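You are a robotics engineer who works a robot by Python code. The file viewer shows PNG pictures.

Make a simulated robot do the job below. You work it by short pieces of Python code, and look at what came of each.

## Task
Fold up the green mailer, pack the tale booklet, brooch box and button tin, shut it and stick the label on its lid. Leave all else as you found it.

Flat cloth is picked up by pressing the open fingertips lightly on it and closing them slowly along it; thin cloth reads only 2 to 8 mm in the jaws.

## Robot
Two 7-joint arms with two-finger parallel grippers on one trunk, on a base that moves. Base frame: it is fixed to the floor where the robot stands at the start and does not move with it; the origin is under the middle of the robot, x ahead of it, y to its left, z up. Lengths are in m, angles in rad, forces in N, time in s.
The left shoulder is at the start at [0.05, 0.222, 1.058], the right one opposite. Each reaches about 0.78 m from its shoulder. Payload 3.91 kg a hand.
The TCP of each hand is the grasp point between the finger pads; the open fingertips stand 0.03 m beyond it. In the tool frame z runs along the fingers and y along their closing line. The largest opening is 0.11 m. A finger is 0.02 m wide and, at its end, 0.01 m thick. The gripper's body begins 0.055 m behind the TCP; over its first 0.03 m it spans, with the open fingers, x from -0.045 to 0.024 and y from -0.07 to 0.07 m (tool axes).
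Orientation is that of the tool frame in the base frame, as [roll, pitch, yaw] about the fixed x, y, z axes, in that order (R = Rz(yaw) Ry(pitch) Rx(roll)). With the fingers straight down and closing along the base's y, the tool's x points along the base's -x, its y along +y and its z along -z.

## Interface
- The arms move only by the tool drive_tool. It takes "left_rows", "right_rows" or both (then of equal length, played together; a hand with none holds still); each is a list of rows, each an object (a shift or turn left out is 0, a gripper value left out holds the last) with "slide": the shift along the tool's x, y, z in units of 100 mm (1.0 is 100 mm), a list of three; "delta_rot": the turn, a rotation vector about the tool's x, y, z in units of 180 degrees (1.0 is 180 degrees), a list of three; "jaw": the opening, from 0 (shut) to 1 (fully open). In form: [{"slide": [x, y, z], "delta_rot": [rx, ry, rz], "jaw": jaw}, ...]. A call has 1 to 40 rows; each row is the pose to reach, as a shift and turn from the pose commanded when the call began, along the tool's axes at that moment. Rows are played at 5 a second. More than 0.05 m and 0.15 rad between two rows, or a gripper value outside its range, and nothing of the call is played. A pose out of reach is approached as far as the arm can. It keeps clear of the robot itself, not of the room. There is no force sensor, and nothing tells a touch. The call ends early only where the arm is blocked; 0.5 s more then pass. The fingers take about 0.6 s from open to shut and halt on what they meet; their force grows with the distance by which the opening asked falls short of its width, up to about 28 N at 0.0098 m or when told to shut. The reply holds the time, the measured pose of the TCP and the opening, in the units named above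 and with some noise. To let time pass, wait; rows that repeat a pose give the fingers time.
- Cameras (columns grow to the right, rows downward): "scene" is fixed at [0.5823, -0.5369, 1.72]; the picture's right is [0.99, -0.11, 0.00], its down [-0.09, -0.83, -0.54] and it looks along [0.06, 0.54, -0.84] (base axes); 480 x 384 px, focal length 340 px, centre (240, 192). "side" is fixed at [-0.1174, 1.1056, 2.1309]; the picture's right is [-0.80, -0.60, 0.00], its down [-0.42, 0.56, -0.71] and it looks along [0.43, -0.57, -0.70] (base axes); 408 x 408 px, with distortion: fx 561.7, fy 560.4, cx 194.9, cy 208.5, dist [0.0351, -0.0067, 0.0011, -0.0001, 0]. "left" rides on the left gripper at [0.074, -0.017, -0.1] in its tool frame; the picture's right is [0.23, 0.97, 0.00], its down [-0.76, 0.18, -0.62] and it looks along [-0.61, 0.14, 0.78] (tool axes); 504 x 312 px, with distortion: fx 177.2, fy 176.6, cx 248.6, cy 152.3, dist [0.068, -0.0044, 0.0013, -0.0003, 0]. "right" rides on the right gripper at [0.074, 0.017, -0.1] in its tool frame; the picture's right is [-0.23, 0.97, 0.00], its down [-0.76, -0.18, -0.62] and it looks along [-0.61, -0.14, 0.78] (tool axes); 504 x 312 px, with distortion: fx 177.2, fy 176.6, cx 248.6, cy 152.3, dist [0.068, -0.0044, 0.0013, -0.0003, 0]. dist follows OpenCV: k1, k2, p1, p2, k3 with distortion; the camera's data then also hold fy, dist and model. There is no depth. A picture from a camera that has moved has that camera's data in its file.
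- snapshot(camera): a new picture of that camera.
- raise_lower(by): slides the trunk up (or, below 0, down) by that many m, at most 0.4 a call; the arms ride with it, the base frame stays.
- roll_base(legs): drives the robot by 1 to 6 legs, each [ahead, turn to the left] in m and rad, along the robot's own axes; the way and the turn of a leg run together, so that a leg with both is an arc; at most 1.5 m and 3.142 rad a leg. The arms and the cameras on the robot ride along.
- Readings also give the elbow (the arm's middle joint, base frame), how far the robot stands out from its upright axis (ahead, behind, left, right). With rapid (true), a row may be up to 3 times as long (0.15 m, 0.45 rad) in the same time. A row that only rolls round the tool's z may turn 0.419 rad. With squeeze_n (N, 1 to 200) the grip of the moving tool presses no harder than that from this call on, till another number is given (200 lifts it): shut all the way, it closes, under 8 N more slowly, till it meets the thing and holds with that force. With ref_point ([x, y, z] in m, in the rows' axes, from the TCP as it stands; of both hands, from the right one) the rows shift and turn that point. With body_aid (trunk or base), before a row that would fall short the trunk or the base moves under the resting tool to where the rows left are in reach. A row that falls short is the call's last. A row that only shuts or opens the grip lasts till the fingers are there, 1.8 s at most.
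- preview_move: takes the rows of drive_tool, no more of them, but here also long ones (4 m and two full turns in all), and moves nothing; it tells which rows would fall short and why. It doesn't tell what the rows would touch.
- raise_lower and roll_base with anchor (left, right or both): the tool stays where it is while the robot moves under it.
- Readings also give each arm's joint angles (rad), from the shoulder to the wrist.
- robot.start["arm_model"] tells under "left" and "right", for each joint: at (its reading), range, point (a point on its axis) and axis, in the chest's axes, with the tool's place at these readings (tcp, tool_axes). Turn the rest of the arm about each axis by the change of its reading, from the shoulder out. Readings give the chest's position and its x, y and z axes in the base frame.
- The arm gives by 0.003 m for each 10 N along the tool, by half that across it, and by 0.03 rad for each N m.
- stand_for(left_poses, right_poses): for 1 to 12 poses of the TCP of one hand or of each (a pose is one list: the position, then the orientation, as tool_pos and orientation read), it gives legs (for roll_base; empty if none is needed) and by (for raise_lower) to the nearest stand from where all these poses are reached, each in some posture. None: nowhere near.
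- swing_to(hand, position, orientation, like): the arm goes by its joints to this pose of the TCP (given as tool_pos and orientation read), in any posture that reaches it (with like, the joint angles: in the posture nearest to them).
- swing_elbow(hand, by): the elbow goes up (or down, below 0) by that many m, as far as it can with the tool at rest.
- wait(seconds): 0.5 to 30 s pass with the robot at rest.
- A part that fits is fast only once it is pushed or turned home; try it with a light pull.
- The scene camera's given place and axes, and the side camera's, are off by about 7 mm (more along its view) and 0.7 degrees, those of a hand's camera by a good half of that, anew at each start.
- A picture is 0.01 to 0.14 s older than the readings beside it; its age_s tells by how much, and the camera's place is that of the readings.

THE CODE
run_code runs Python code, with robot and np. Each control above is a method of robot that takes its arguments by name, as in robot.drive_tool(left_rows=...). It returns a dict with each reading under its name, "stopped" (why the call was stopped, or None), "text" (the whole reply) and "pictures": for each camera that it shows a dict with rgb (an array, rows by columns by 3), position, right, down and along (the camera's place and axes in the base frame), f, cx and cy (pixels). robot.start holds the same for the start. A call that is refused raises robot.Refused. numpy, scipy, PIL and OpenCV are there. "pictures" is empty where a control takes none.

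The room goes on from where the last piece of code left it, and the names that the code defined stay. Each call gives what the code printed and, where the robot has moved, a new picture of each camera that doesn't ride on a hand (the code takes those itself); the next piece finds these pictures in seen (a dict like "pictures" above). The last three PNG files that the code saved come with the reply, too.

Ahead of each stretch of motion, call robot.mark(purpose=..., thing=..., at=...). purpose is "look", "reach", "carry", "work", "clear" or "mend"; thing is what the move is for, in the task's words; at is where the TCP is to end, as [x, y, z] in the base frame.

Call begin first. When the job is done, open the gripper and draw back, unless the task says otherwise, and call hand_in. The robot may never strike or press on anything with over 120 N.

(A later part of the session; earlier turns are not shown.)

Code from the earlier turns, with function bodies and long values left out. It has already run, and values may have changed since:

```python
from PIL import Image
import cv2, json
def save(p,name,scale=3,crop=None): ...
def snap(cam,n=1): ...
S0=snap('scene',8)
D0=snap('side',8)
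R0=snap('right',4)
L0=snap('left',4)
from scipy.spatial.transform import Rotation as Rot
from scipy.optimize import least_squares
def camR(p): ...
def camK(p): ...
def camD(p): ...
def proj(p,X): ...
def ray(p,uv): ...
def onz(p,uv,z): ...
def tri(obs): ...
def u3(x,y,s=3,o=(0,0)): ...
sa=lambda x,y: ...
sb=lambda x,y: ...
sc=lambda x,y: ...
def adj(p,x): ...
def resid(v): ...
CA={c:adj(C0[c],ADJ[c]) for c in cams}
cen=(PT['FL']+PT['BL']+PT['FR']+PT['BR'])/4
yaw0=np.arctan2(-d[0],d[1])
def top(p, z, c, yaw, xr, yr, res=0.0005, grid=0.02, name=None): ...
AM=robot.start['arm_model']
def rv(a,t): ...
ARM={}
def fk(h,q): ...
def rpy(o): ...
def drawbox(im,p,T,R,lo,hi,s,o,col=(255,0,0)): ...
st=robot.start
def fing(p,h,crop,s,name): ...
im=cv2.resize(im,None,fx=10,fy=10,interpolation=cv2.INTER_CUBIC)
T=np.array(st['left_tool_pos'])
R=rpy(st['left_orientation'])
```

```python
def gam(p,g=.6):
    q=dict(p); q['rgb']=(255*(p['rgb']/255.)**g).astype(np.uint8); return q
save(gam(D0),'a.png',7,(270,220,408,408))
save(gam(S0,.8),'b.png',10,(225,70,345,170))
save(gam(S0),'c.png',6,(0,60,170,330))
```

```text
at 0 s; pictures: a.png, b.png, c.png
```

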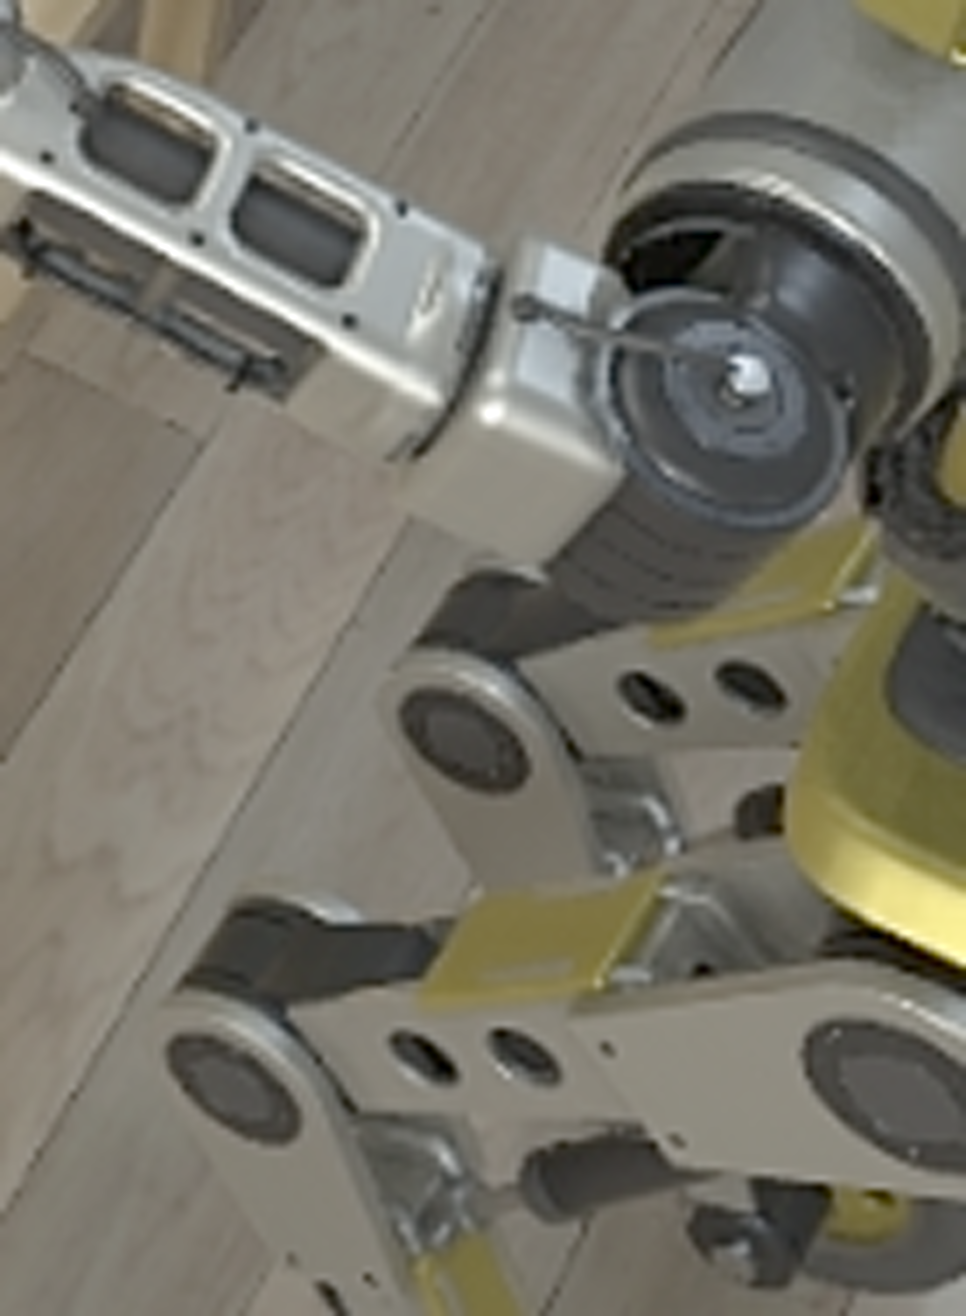

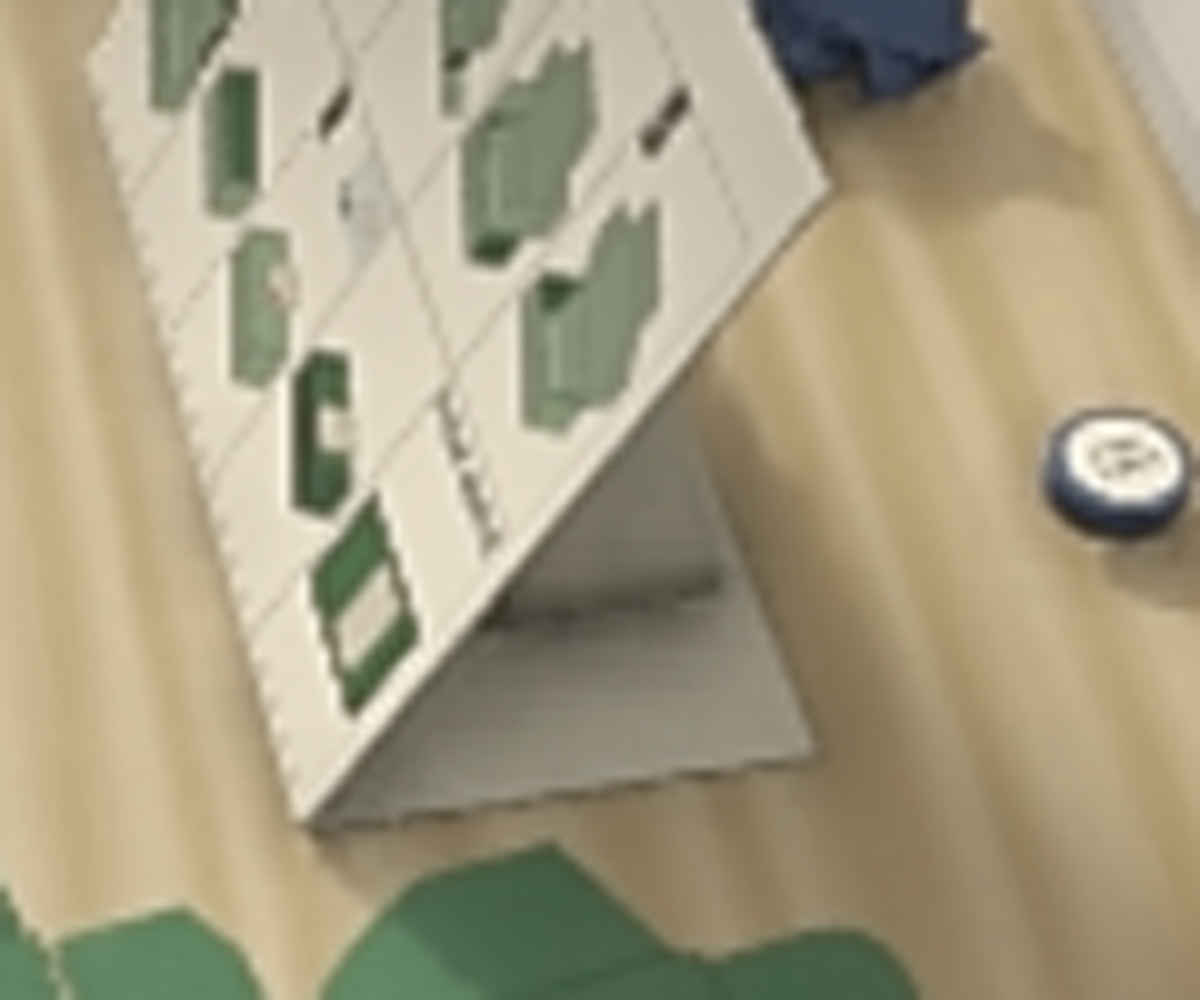

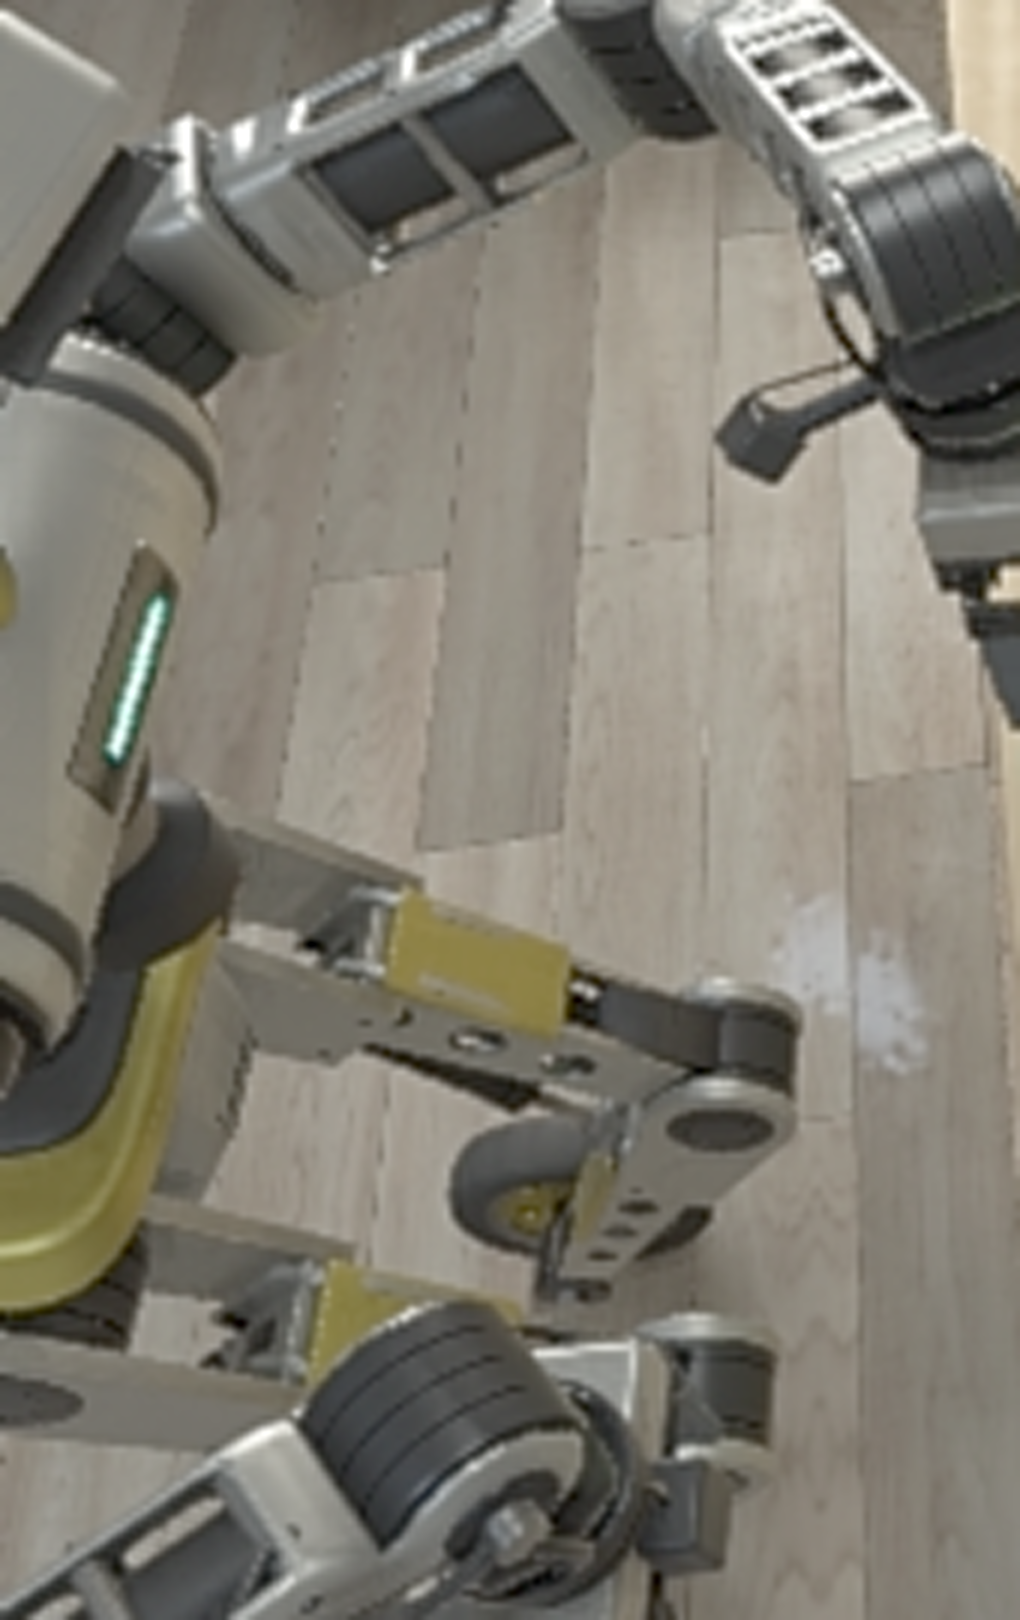

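```python
def trim(uvS,uvD):
    # uvS: a point in scene, uvD: its mirror image in side
    f=lambda X: np.r_[proj(CA['S'],X)[0]-uvS,proj(CA['D'],X*[1,-1,1])[0]-uvD]
    s=least_squares(f,[0.1,0,.5]); return s.x,s.fun
A=lambda x,y:u3(x,y,7,(270,220)); C=lambda x,y:u3(x,y,6,(0,60))
print('knee inner',trim(C(718,1128),A(463,740)))
print('hip outer',trim(C(15,1398),A(915,1095)))
print('wheel',trim(C(575,1195),A(835,1195)))
print('pelvis corner',trim(C(75,1270),A(810,860)))
print('knee outer', onz(CA['D'],A(233,1090),.42))
B=lambda x,y:u3(x,y,10,(225,70))
print('card foot',onz(CA['S'],[B(305,830),B(815,760),B(720,590),B(500,625)],.783))
print('tin',[onz(CA['S'],[B(1122,462),B(1045,478),B(1192,470)],z) for z in (.795,.8,.805)],onz(CA['S'],B(1122,541),.78))
# shelf & leg from right camera
print('leg foot',onz(CA['R'],u3(655,280),0), tri([(CA['R'],u3(655,280)),(CA['D'],u3(880,700))]))
for z in(.15,.2,.25,.3): print(z,onz(CA['R'],[u3(670,318),u3(1100,180),u3(1500,60)],z))
print('edge R',onz(CA['R'],[u3(550,515),u3(950,425),u3(1500,305)],.78))
```

```text
knee inner (array([0.1543, 0.0693, 0.4356]), array([-0.5617, -1.1755, -0.8499,  0.7293]))
hip outer (array([-0.1008, -0.1596,  0.6977]), array([-1.5622, -3.4477, -2.5447,  2.3075]))
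wheel (array([-0.0866,  0.1933,  0.0563]), array([-0.1187, -0.2474, -0.1577,  0.1348]))
pelvis corner (array([-0.0321, -0.1348,  0.776 ]), array([-0.5301, -1.2409, -0.921 ,  0.885 ]))
knee outer [[0.1538 0.1551 0.42  ]]
card foot [[0.7199 0.2192 0.783 ]
 [0.9069 0.2326 0.783 ]
 [0.8888 0.3176 0.783 ]
 [0.8043 0.3086 0.783 ]]
tin [array([[1.0494, 0.3558, 0.795 ],
       [1.0183, 0.3505, 0.795 ],
       [1.0747, 0.349 , 0.795 ]]), array([[1.0469, 0.351 , 0.8   ],
       [1.0159, 0.3457, 0.8   ],
       [1.0721, 0.3442, 0.8   ]]), array([[1.0444, 0.3461, 0.805 ],
       [1.0136, 0.3409, 0.805 ],
       [1.0694, 0.3394, 0.805 ]])] [[1.0462 0.3296 0.78  ]]
leg foot [[ 0.5633 -0.5803  0.    ]] (array([ 0.52  , -0.5172,  0.2541]), [array([2.7, 8.1]), array([6.6, 4.6])])
0.15 [[ 0.5841 -0.5395  0.15  ]
 [ 0.5275  0.1343  0.15  ]
 [ 0.5096  0.5638  0.15  ]]
0.2 [[ 0.5644 -0.5272  0.2   ]
 [ 0.511   0.1083  0.2   ]
 [ 0.4941  0.5133  0.2   ]]
0.25 [[ 0.5447 -0.5149  0.25  ]
 [ 0.4945  0.0822  0.25  ]
 [ 0.4786  0.4628  0.25  ]]
0.3 [[ 0.5249 -0.5027  0.3   ]
 [ 0.478   0.0561  0.3   ]
 [ 0.4631  0.4122  0.3   ]]
edge R [[ 0.4474 -0.5019  0.78  ]
 [ 0.4318 -0.2506  0.78  ]
 [ 0.4182 -0.0191  0.78  ]]
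at 0 s; pictures: none, as the robot has not moved
```

```python
save(gam(R0,.9),'a.png',5,(180,10,504,180))
save(gam(D0,.6),'b.png',8,(220,130,350,330))
for z in(.4,.45,.5,.55,.6,.65): print(z,onz(CA['R'],[u3(640,418),u3(1100,290),u3(1500,188)],z).ravel())
```

```text
0.4 [ 0.6193 -0.5663  0.4     0.5688  0.0266  0.4     0.5527  0.3744  0.4   ]
0.45 [ 0.5889 -0.547   0.45    0.5424 -0.0013  0.45    0.5276  0.3189  0.45  ]
0.5 [ 0.5585 -0.5277  0.5     0.516  -0.0292  0.5     0.5025  0.2633  0.5   ]
0.55 [ 0.5281 -0.5084  0.55    0.4897 -0.057   0.55    0.4774  0.2078  0.55  ]
0.6 [ 0.4977 -0.4892  0.6     0.4633 -0.0849  0.6     0.4523  0.1522  0.6   ]
0.65 [ 0.4673 -0.4699  0.65    0.4369 -0.1128  0.65    0.4272  0.0967  0.65  ]
at 0 s; pictures: a.png, b.png
```

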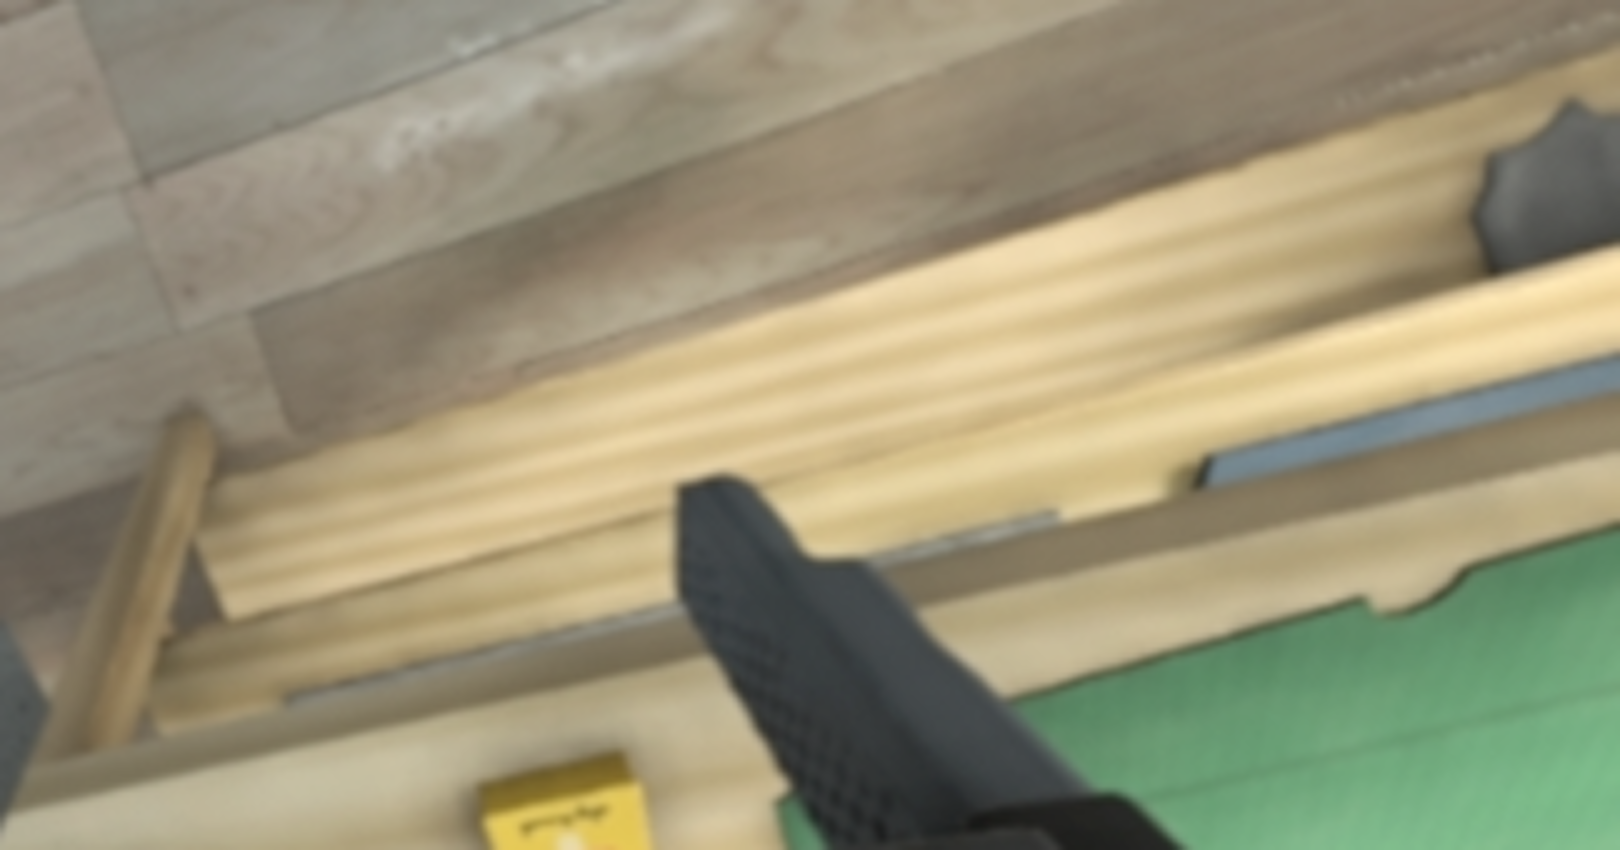

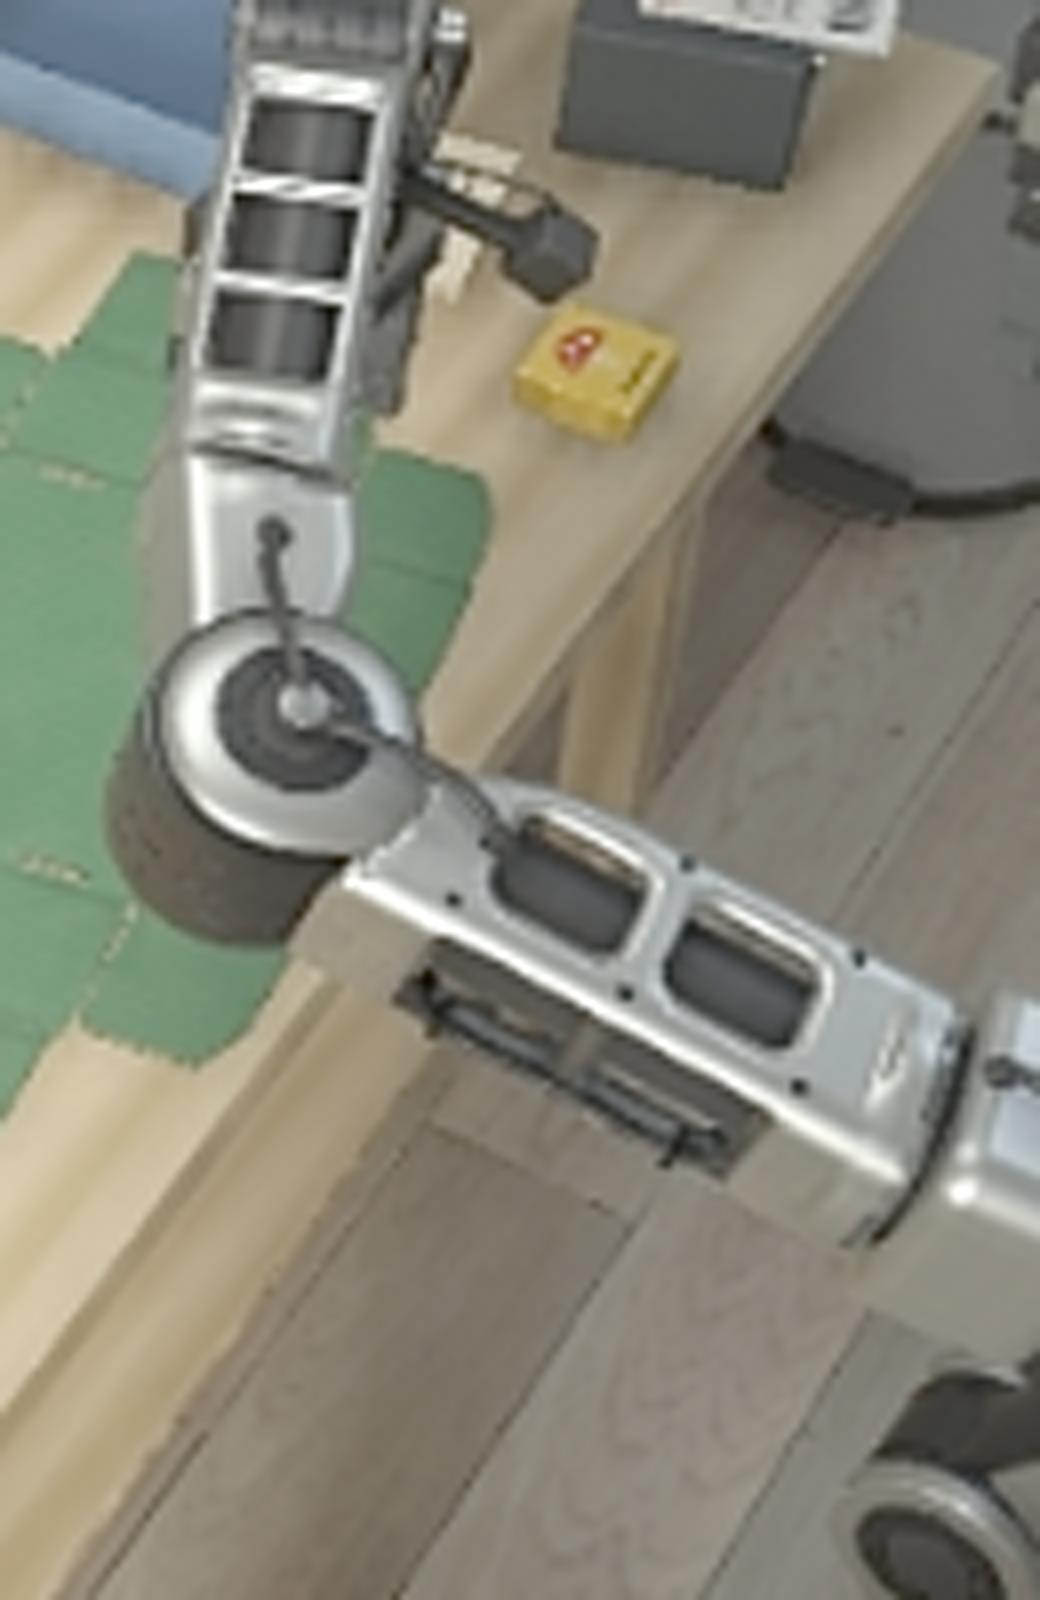

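```python
Z=np.array([0,0,1.])
def unit(a): a=np.array(a,float); return a/np.linalg.norm(a)
def Rz(a): return rv(Z,a)
D2R=np.pi/180
def ik(h,p,R,q0,iters=150,pull=0.02,qref=None):
    # p,R in chest axes
    q=np.array(q0,float); rng=ARM[h]['rng']; qref=np.array(q0) if qref is None else qref
    for it in range(iters):
        t,Rr,P,A=fk(h,q); e=np.r_[p-t,0.3*Rot.from_matrix(R@Rr.T).as_rotvec()]
        if np.linalg.norm(e)<1e-4 and it>8: break
        J=np.vstack([np.cross(A,t-P).T,0.3*A.T]); Ji=J.T@np.linalg.inv(J@J.T+2e-4*np.eye(6))
        mid=rng.mean(1); half=(rng[:,1]-rng[:,0])/2; g=-((q-mid)/half)**7*.15+pull*(qref-q)
        dq=Ji@e+(np.eye(7)-Ji@J)@g*(it<iters-30); n=np.abs(dq).max(); q=np.clip(q+dq*min(1,.25/max(n,1e-9)),rng[:,0]+.01,rng[:,1]-.01)
    return q,np.linalg.norm(e)
def tochest(stand,p,R):
    x,y,th,dz=stand; Rb=Rz(th); return Rb.T@(p-np.array([x,y,1.058+dz])),Rb.T@R
BOX=dict(c=np.r_[cen,.780],yaw=yaw0)
def b2w(u,v,z): return BOX['c']+Rz(BOX['yaw'])@np.array([u,v,z])/1000
def w2b(p): return (np.array(p)-BOX['c'])@Rz(BOX['yaw'])*1000
RD=np.diag([-1.,1,-1])
def ori(yaw=0,lu=0,lv=0):
    # fingers down, turned by yaw (deg) from default; then the fingers point toward +u by lu, toward +v by lv (box axes)
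    return Rz(BOX['yaw'])@rv([1,0,0],lv*D2R)@rv([0,1,0],-lu*D2R)@Rz(yaw*D2R)@RD
Q0=np.array([.5,1.0,-.3,1.6,1.0,-1.2,.3])
tests={'H1':('left',b2w(60,65,31),ori(-90,0,-15)),'F1':('right',b2w(-89,-35,30),ori(90,2)),'F2':('right',b2w(-70,-35,70),ori(90,30)),
'W1':('right',b2w(235,-111,30),ori(0,0)),'W2':('right',b2w(235,-111,30),ori(0,20)),'SR':('right',b2w(0,-207,30),ori(0)),'SL':('left',b2w(0,207,30),ori(0)),'HR':('right',b2w(0,-40,31),ori(90,0,15))}
for stand in [(.12,0,0,.05),(.17,0,0,.05),(.17,0,0,.12),(.17,0,.12,.12),(.2,0,.05,.08)]:
    print(stand)
    for k,(h,p,R) in tests.items():
        q,e=ik(h,*tochest(stand,p,R),Q0); print('  ',k,np.round(q,2),round(e,4),np.round(fk(h,q)[2][3],2))
```

```text
(0.12, 0, 0, 0.05)
   H1 [ 0.96  0.33 -0.98  1.36  1.06 -1.53 -0.54] 0.0 [ 0.29  0.3  -0.15]
   F1 [ 0.93  0.44 -1.19  1.85  1.   -1.77 -0.56] 0.0001 [ 0.28 -0.33 -0.16]
   F2 [ 0.84  0.53 -1.16  2.15  0.55 -1.65 -0.5 ] 0.0001 [ 0.25 -0.36 -0.17]
   W1 [ 1.29 -0.1  -0.88  0.33  0.73 -1.42  0.12] 0.1014 [ 0.34 -0.18 -0.07]
   W2 [ 1.25 -0.07 -0.94  0.37  0.79 -1.08  0.16] 0.0458 [ 0.33 -0.18 -0.08]
   SR [ 0.93  0.53 -0.86  1.36  0.96 -1.75  0.35] 0.0001 [ 0.27 -0.36 -0.15]
   SL [ 0.77  0.66 -0.89  1.82  1.   -1.81  1.1 ] 0.0001 [ 0.23  0.39 -0.17]
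   HR [ 0.97  0.34 -1.03  1.42  1.17 -1.59 -0.92] 0.0 [ 0.29 -0.31 -0.15]
(0.17, 0, 0, 0.05)
   H1 [ 0.88  0.42 -0.99  1.62  1.04 -1.57 -0.4 ] 0.0 [ 0.27  0.33 -0.17]
   F1 [ 0.9   0.49 -1.24  2.04  1.   -1.79 -0.42] 0.0001 [ 0.27 -0.34 -0.16]
   F2 [ 0.8   0.54 -1.23  2.31  0.5  -1.74 -0.38] 0.0001 [ 0.25 -0.36 -0.18]
   W1 [ 1.37 -0.22 -0.84  0.04  0.75 -1.36  0.04] 0.0612 [ 0.33 -0.14 -0.04]
   W2 [ 1.31 -0.19 -0.79  0.14  0.7  -1.06  0.07] 0.003 [ 0.33 -0.15 -0.06]
   SR [ 0.83  0.64 -0.85  1.63  1.   -1.78  0.48] 0.0001 [ 0.24 -0.39 -0.16]
   SL [ 0.71  0.76 -0.91  2.03  1.03 -1.8   1.23] 0.0001 [ 0.21  0.42 -0.16]
   HR [ 0.89  0.43 -1.04  1.66  1.15 -1.61 -0.78] 0.0 [ 0.27 -0.33 -0.17]
(0.17, 0, 0, 0.12)
   H1 [ 0.76  0.39 -1.    1.5   0.95 -1.43 -0.49] 0.0 [ 0.25  0.32 -0.2 ]
   F1 [ 0.7   0.46 -1.22  1.92  0.79 -1.69 -0.54] 0.0001 [ 0.23 -0.34 -0.2 ]
   F2 [ 0.58  0.55 -1.21  2.19  0.28 -1.58 -0.48] 0.0001 [ 0.2  -0.36 -0.22]
   W1 [ 1.17 -0.1  -0.9   0.35  0.74 -1.33  0.15] 0.0716 [ 0.33 -0.18 -0.1 ]
   W2 [ 1.21 -0.2  -0.95  0.08  0.82 -0.91  0.06] 0.0228 [ 0.32 -0.15 -0.09]
   SR [ 0.7   0.58 -0.84  1.51  0.87 -1.65  0.4 ] 0.0 [ 0.23 -0.37 -0.19]
   SL [ 0.46  0.65 -0.79  1.91  0.79 -1.74  1.07] 0.0001 [ 0.17  0.39 -0.21]
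   HR [ 0.78  0.4  -1.06  1.54  1.05 -1.49 -0.88] 0.0 [ 0.25 -0.32 -0.19]
(0.17, 0, 0.12, 0.12)
   H1 [ 0.83  0.23 -1.07  1.35  0.95 -1.42 -0.56] 0.0 [ 0.27  0.27 -0.19]
   F1 [ 0.63  0.59 -1.15  2.02  0.78 -1.69 -0.48] 0.0001 [ 0.21 -0.37 -0.2 ]
   F2 [ 0.49  0.66 -1.15  2.27  0.24 -1.6  -0.41] 0.0001 [ 0.17 -0.39 -0.21]
   W1 [ 1.18 -0.01 -0.85  0.29  0.74 -1.35  0.12] 0.0505 [ 0.33 -0.2  -0.1 ]
   W2 [ 1.1   0.02 -0.78  0.38  0.65 -1.04  0.17] 0.0001 [ 0.32 -0.21 -0.12]
   SR [ 0.58  0.75 -0.75  1.64  0.91 -1.63  0.47] 0.0 [ 0.19 -0.41 -0.18]
   SL [ 0.56  0.51 -0.87  1.8   0.76 -1.76  1.  ] 0.0001 [ 0.2   0.35 -0.22]
   HR [ 0.7   0.54 -0.98  1.67  1.05 -1.48 -0.81] 0.0 [ 0.23 -0.36 -0.19]
(0.2, 0, 0.05, 0.08)
   H1 [ 0.8   0.39 -1.03  1.66  0.98 -1.53 -0.39] 0.0 [ 0.26  0.32 -0.19]
   F1 [ 0.74  0.54 -1.22  2.13  0.87 -1.79 -0.38] 0.0001 [ 0.23 -0.36 -0.19]
   F2 [ 0.83  0.63 -1.43  2.38  0.41 -1.69 -0.19] 0.0 [ 0.24 -0.38 -0.17]
   W1 [ 1.24 -0.09 -0.84  0.29  0.73 -1.42  0.13] 0.0294 [ 0.33 -0.18 -0.08]
   W2 [ 1.04  0.08 -0.84  0.77  0.63 -1.25  0.31] 0.0001 [ 0.31 -0.23 -0.14]
   SR [ 0.66  0.75 -0.8   1.77  0.97 -1.73  0.54] 0.0001 [ 0.2  -0.41 -0.17]
   SL [ 0.59  0.71 -0.91  2.06  0.92 -1.79  1.2 ] 0.0001 [ 0.19  0.4  -0.19]
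   HR [ 0.76  0.52 -1.02  1.8   1.08 -1.57 -0.72] 0.0 [ 0.24 -0.35 -0.19]
at 0 s; pictures: none, as the robot has not moved
```

```python
ST=dict(robot.start); CMD={}; JAW={'left':1.,'right':1.}; LOG=[]
def upd(r):
    for k,v_ in r.items():
        if k not in('pictures',): ST[k]=v_
    LOG.append({k:v_ for k,v_ in r.items() if k not in('pictures','text')})
    if r.get('stopped'): print('STOPPED:',r['stopped'])
    return r
def meas(h): return np.array(ST[h+'_tool_pos']),rpy(ST[h+'_orientation'])
def sync(*hs):
    for h in hs or('left','right'): CMD[h]=meas(h)
sync()
def ang(A,B): return np.linalg.norm(Rot.from_matrix(A.T@B).as_rotvec())
def lerp(a,b,s): return (a[0]+(b[0]-a[0])*s,a[1]@Rot.from_rotvec(Rot.from_matrix(a[1].T@b[1]).as_rotvec()*s).as_matrix(),a[2]+(b[2]-a[2])*s)
def cur(h): return (CMD[h][0],CMD[h][1],JAW[h])
def path(h,wps,step=.035,rot=.13,start=None):
    # wps: (p,R,jaw[,step]); None keeps the last; resampled evenly in time
    pts=[start or cur(h)]; T=[0]
    for w in wps:
        a=pts[-1]; b=(a[0] if w[0] is None else np.array(w[0],float),a[1] if w[1] is None else w[1],a[2] if w[2] is None else w[2])
        s=w[3] if len(w)>3 else step
        d=Rot.from_matrix(a[1].T@b[1]).as_rotvec()
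        T.append(T[-1]+max(np.linalg.norm(b[0]-a[0])/s,np.linalg.norm(d)/rot,abs(b[2]-a[2])/.35,1e-6)); pts.append(b)
    n=max(1,int(np.ceil(T[-1]-1e-6))); out=[]
    for t in np.linspace(0,T[-1],n+1)[1:]:
        i=min(np.searchsorted(T,t-1e-9),len(T)-1); i=max(i,1); out.append(lerp(pts[i-1],pts[i],min(1,(t-T[i-1])/(T[i]-T[i-1]))))
    return out
def stretch(h,P,n):
    if len(P)>=n: return P
    A=[cur(h)]+P; out=[]
    for t in np.linspace(0,len(P),n+1)[1:]:
        i=min(int(np.ceil(t-1e-9)),len(P)); out.append(lerp(A[i-1],A[i],t-(i-1)))
    return out
def rows(h,P):
    p0,R0=CMD[h]
    return [dict(slide=[float(x) for x in R0.T@(p-p0)*10],delta_rot=[float(x) for x in Rot.from_matrix(R0.T@R).as_rotvec()/np.pi],jaw=float(np.clip(j,0,1))) for p,R,j in P]
def status():
    for h in('left','right'):
        p,R=meas(h); print(h,'box',np.round(w2b(p),1),'err',np.round(w2b(p)-w2b(CMD[h][0]),1),'rot',np.round(Rot.from_matrix(R@CMD[h][1].T).as_rotvec()@Rz(BOX['yaw'])/D2R,1),'w',ST[h+'_grip_width'],'q',np.round(ST[h+'_joint angles'],2))
    print('t',ST['clock'],'base',ST['robot x, y, heading'],'chest',ST['chest position'])
def run(left=None,right=None,pad='stretch',quiet=False,**kw):
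    PP={h:P for h,P in(('left',left),('right',right)) if P}; n=max(len(P) for P in PP.values())
    for h in PP: PP[h]=stretch(h,PP[h],n) if pad=='stretch' else PP[h]+[PP[h][-1]]*(n-len(PP[h]))
    k=int(np.ceil(n/40)); m=int(np.ceil(n/k))
    for i in range(0,n,m):
        r=upd(robot.drive_tool(**{h+'_rows':rows(h,P[i:i+m]) for h,P in PP.items()},**kw))
        for h,P in PP.items(): e=P[i:i+m][-1]; CMD[h]=(e[0],e[1]); JAW[h]=e[2]
        if r.get('stopped'): print(r['text']); break
    if not quiet: status()
    return r
def prev(left=None,right=None):
    PP={h:P for h,P in(('left',left),('right',right)) if P}; n=max(len(P) for P in PP.values())
    idx=np.unique(np.linspace(0,n-1,min(n,40)).round().astype(int))
    t=robot.preview_move(**{h+'_rows':rows(h,[stretch(h,P,n)[i] for i in idx]) for h,P in PP.items()})['text']; print(t); return t
def eul(R): return [float(x) for x in Rot.from_matrix(R).as_euler('xyz')]
def mark(pu,th,at): robot.mark(purpose=pu,thing=th,at=[float(x) for x in at])
stand=(.1897,.0095,.10,.08)
def preroll(p,R): Rb=Rz(stand[2]); return Rb.T@(p-np.array([stand[0],stand[1],0])),Rb.T@R
pl,Rl=preroll(b2w(55,85,130),ori(-90,0,-15)); pr,Rr=preroll(b2w(-100,-70,120),ori(90,2))
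ql,e=ik('left',*tochest((0,0,0,.08),pl,Rl),Q0); print(pl,ql,e)
q0=np.array(ST['left_joint angles'])
for s in np.linspace(0,1,6): print(fk('left',q0+(ql-q0)*s)[0]+[0,0,1.138])
mark('reach','green mailer',b2w(55,85,130))
r=upd(robot.raise_lower(by=.08)); print(r['text']); sync()
r=upd(robot.swing_to(hand='left',position=[float(x) for x in pl],orientation=eul(Rl),like=[float(x) for x in ql])); print(r['text']); sync()
```

```text
[0.4403 0.028  0.91  ] [ 1.0261  0.3693 -1.0207  1.7178  1.1695 -1.6852 -0.3078] 5.675474429468934e-05
[0.4634 0.0433 1.1056]
[ 0.4149 -0.1009  1.1398]
[ 0.4592 -0.1378  1.2358]
[ 0.5712 -0.0901  1.2046]
[ 0.5817 -0.0321  1.0373]
[0.4403 0.028  0.91  ]
clock: 1.5
left_tool_pos: [0.4633, 0.0443, 1.1053]
left_orientation: [3.14, 0.0, -3.139]
left_grip_width: 0.1102
left_joint angles: [1.827, 0.288, -1.417, 1.382, -1.363, 1.834, -1.998]
left_elbow: [0.3308, 0.2895, 1.2142]
right_tool_pos: [0.3142, -0.3438, 1.0103]
right_orientation: [-3.142, -0.001, -3.14]
right_grip_width: 0.11
right_joint angles: [-0.075, 1.866, 0.159, 2.22, 1.855, -1.457, 0.665]
right_elbow: [0.0761, -0.5064, 1.222]
trunk travel left (down, up): [-0.38, 0.102]
robot x, y, heading: [-0.0024, -0.0, 0.0]
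stands out: [0.509, 0.293, 0.353, 0.578]
chest position: [0.0014, -0.0003, 1.1388]
chest axes: [[1.0, 0.0, -0.0001], [0.0, 1.0, 0.0], [0.0001, 0.0, 1.0]]
clock: 6.5
left_tool_pos: [0.4403, 0.0285, 0.9104]
left_orientation: [3.139, 0.264, 1.697]
left_grip_width: 0.1102
left_joint angles: [1.025, 0.372, -1.021, 1.719, 1.169, -1.679, -0.307]
left_elbow: [0.2975, 0.3138, 1.0033]
right_tool_pos: [0.3132, -0.3434, 1.0102]
right_orientation: [-3.142, 0.0, -3.14]
right_grip_width: 0.11
right_joint angles: [-0.072, 1.866, 0.161, 2.218, 1.857, -1.459, 0.665]
right_elbow: [0.0769, -0.5058, 1.2259]
trunk travel left (down, up): [-0.38, 0.102]
robot x, y, heading: [-0.0024, -0.0, 0.0]
stands out: [0.511, 0.293, 0.382, 0.578]
chest position: [0.0013, -0.0003, 1.1391]
chest axes: [[1.0, 0.0, 0.0], [0.0, 1.0, 0.0], [0.0, 0.0, 1.0]]
at 6 s; pictures: scene, side
```

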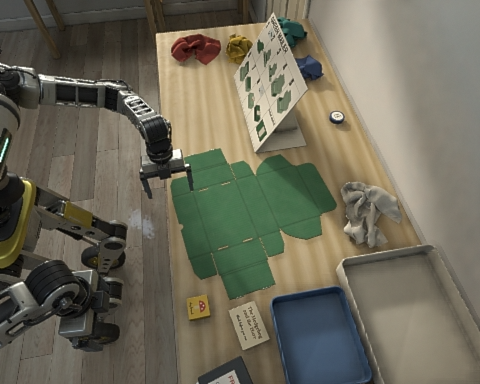

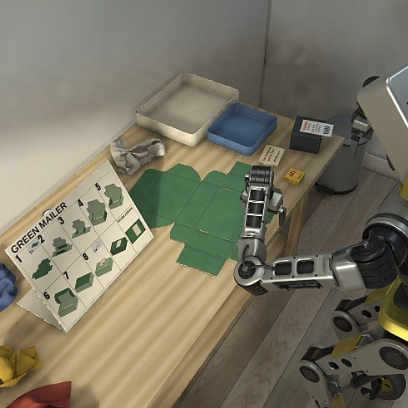

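```python
def shot(cam,n=1):
    p=snap(cam,n)
    if cam in('left','right'): p['tool']=meas(cam)
    return p
L1=shot('left',2); R1=shot('right',2); S1=shot('scene',3); D1=shot('side',3)
r=upd(robot.roll_base(legs=[[.19,.10]])); sync(); status(); print(ST['stands out'])
R2=shot('right',2)
PR=path('right',[(b2w(-100,-70,120),ori(90,2),1)],step=.04,rot=.14)
prev(right=PR)
save(L1,'a.png',3); save(R2,'b.png',3)
```

```text
left box [ 56.5  83.3 129.8] err [0. 0. 0.] rot [0. 0. 0.] w 0.1102 q [ 1.02  0.37 -1.02  1.72  1.17 -1.68 -0.31]
right box [-117.6 -268.4  230.5] err [0. 0. 0.] rot [0. 0. 0.] w 0.11 q [-0.07  1.87  0.16  2.22  1.86 -1.46  0.66]
t 8.3 base [0.1921, 0.0079, 0.095] chest [0.1922, 0.0085, 1.1388]
[0.512, 0.293, 0.382, 0.577]
every row is in reach
at 8 s; pictures: scene, side, a.png, b.png
```

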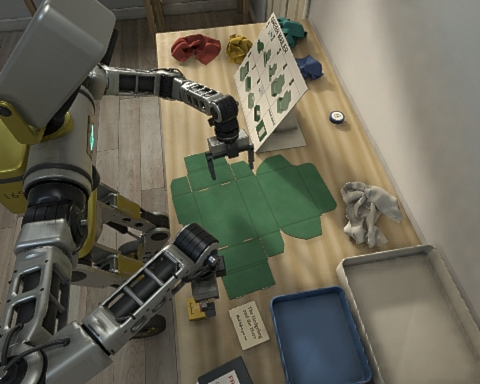

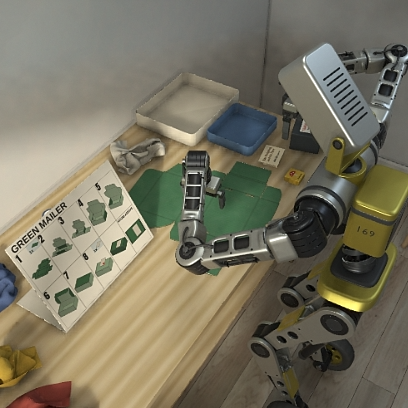

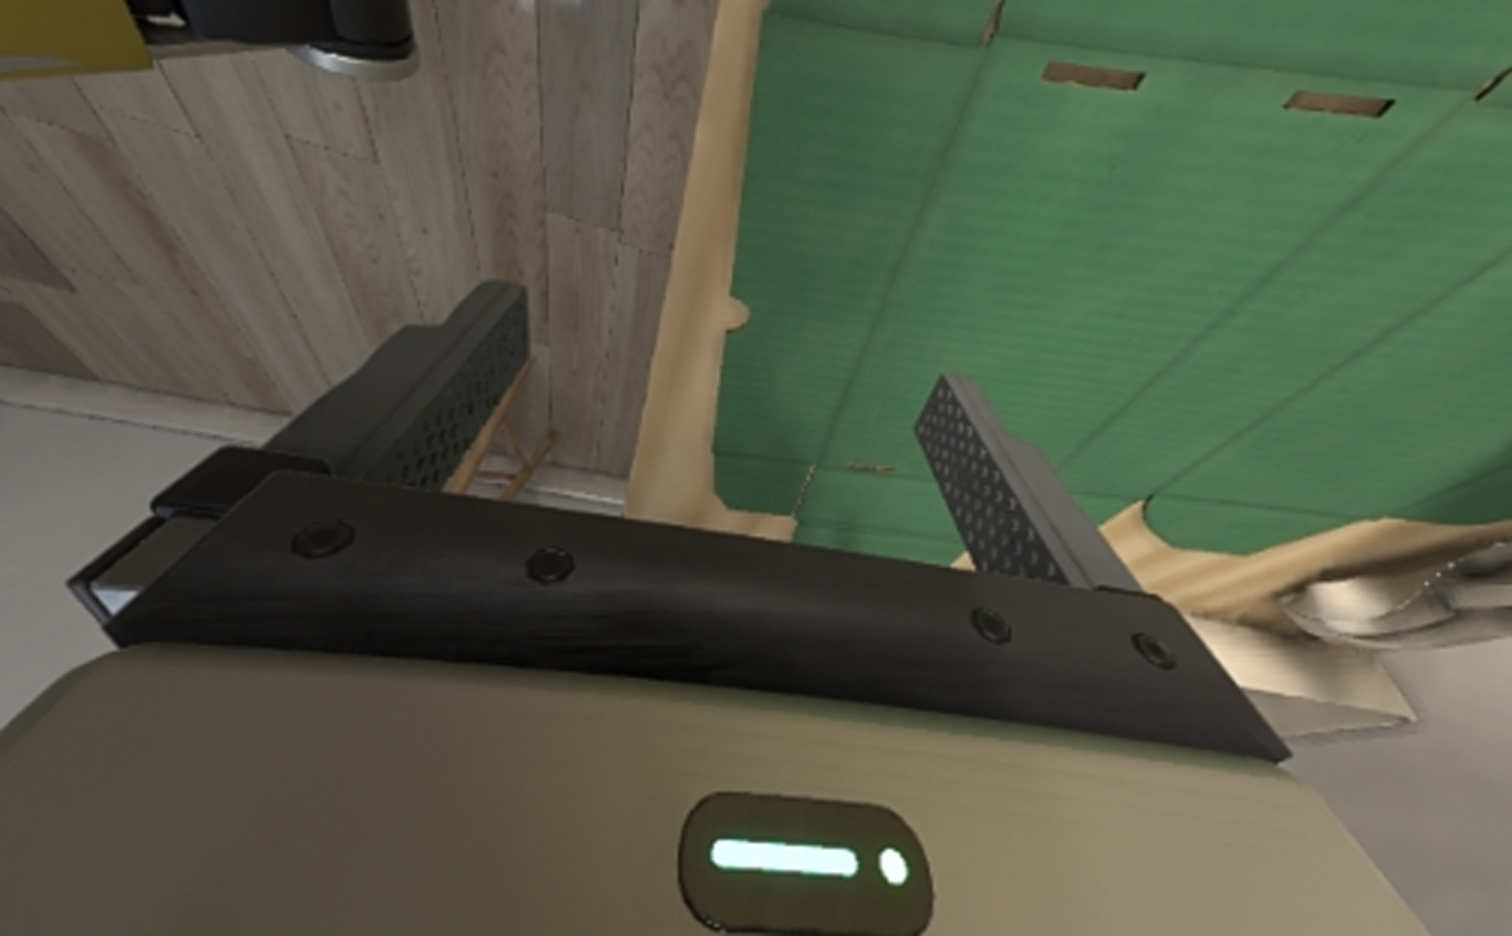

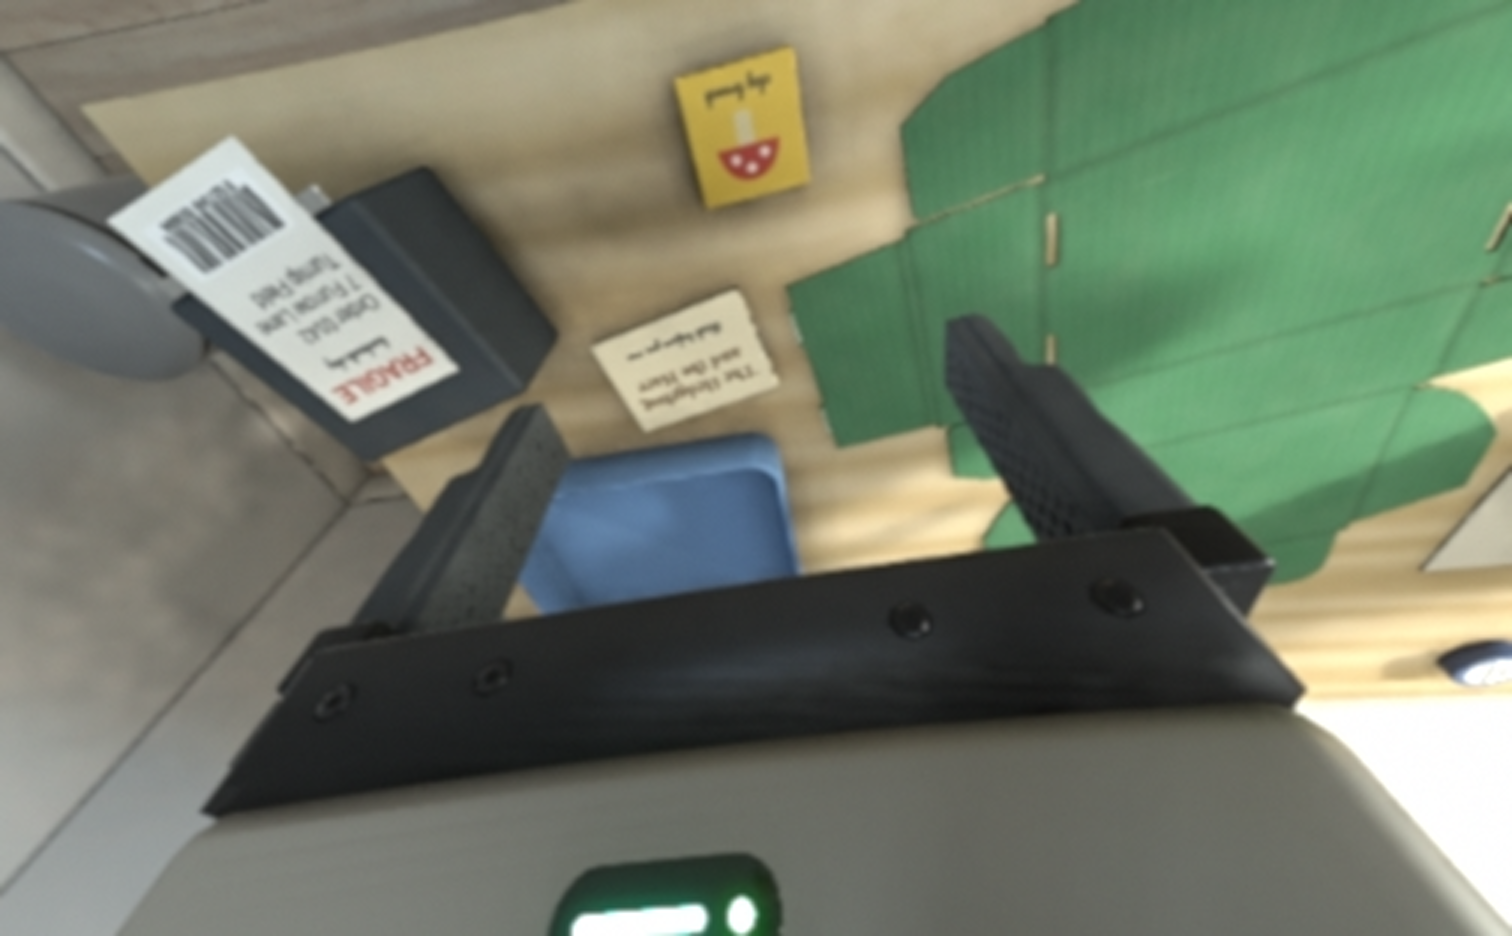

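```python
L2=shot('left',2)
mark('reach','green mailer front wall',b2w(-97,-35,48))
PR=path('right',[(b2w(-100,-80,120),ori(80,2),1),(b2w(-97,-35,50),ori(90,2),1)],step=.04,rot=.14)
PL=path('left',[(b2w(60,68,50),ori(-90,0,-15),1)])
run(PL,PR)
L3=shot('left',3); R3=shot('right',3)
save(L3,'a.png',3); save(R3,'b.png',3); save(L2,'c.png',3)
```

```text
left box [60.  69.3 57.1] err [-0.   1.3  7.1] rot [-0.2 -0.1 -0.2] w 0.1102 q [ 0.92  0.33 -1.1   1.6   1.05 -1.52 -0.38]
right box [-100.   -63.6   92.1] err [ -3.  -28.6  42.1] rot [ 0.3  0.  -5.7] w 0.11 q [-1.16  2.56  0.8   2.31  1.44 -0.95  0.05]
t 11.3 base [0.1924, 0.0076, 0.097] chest [0.1934, 0.0087, 1.1385]
at 11 s; pictures: scene, side, a.png, b.png, c.png
```

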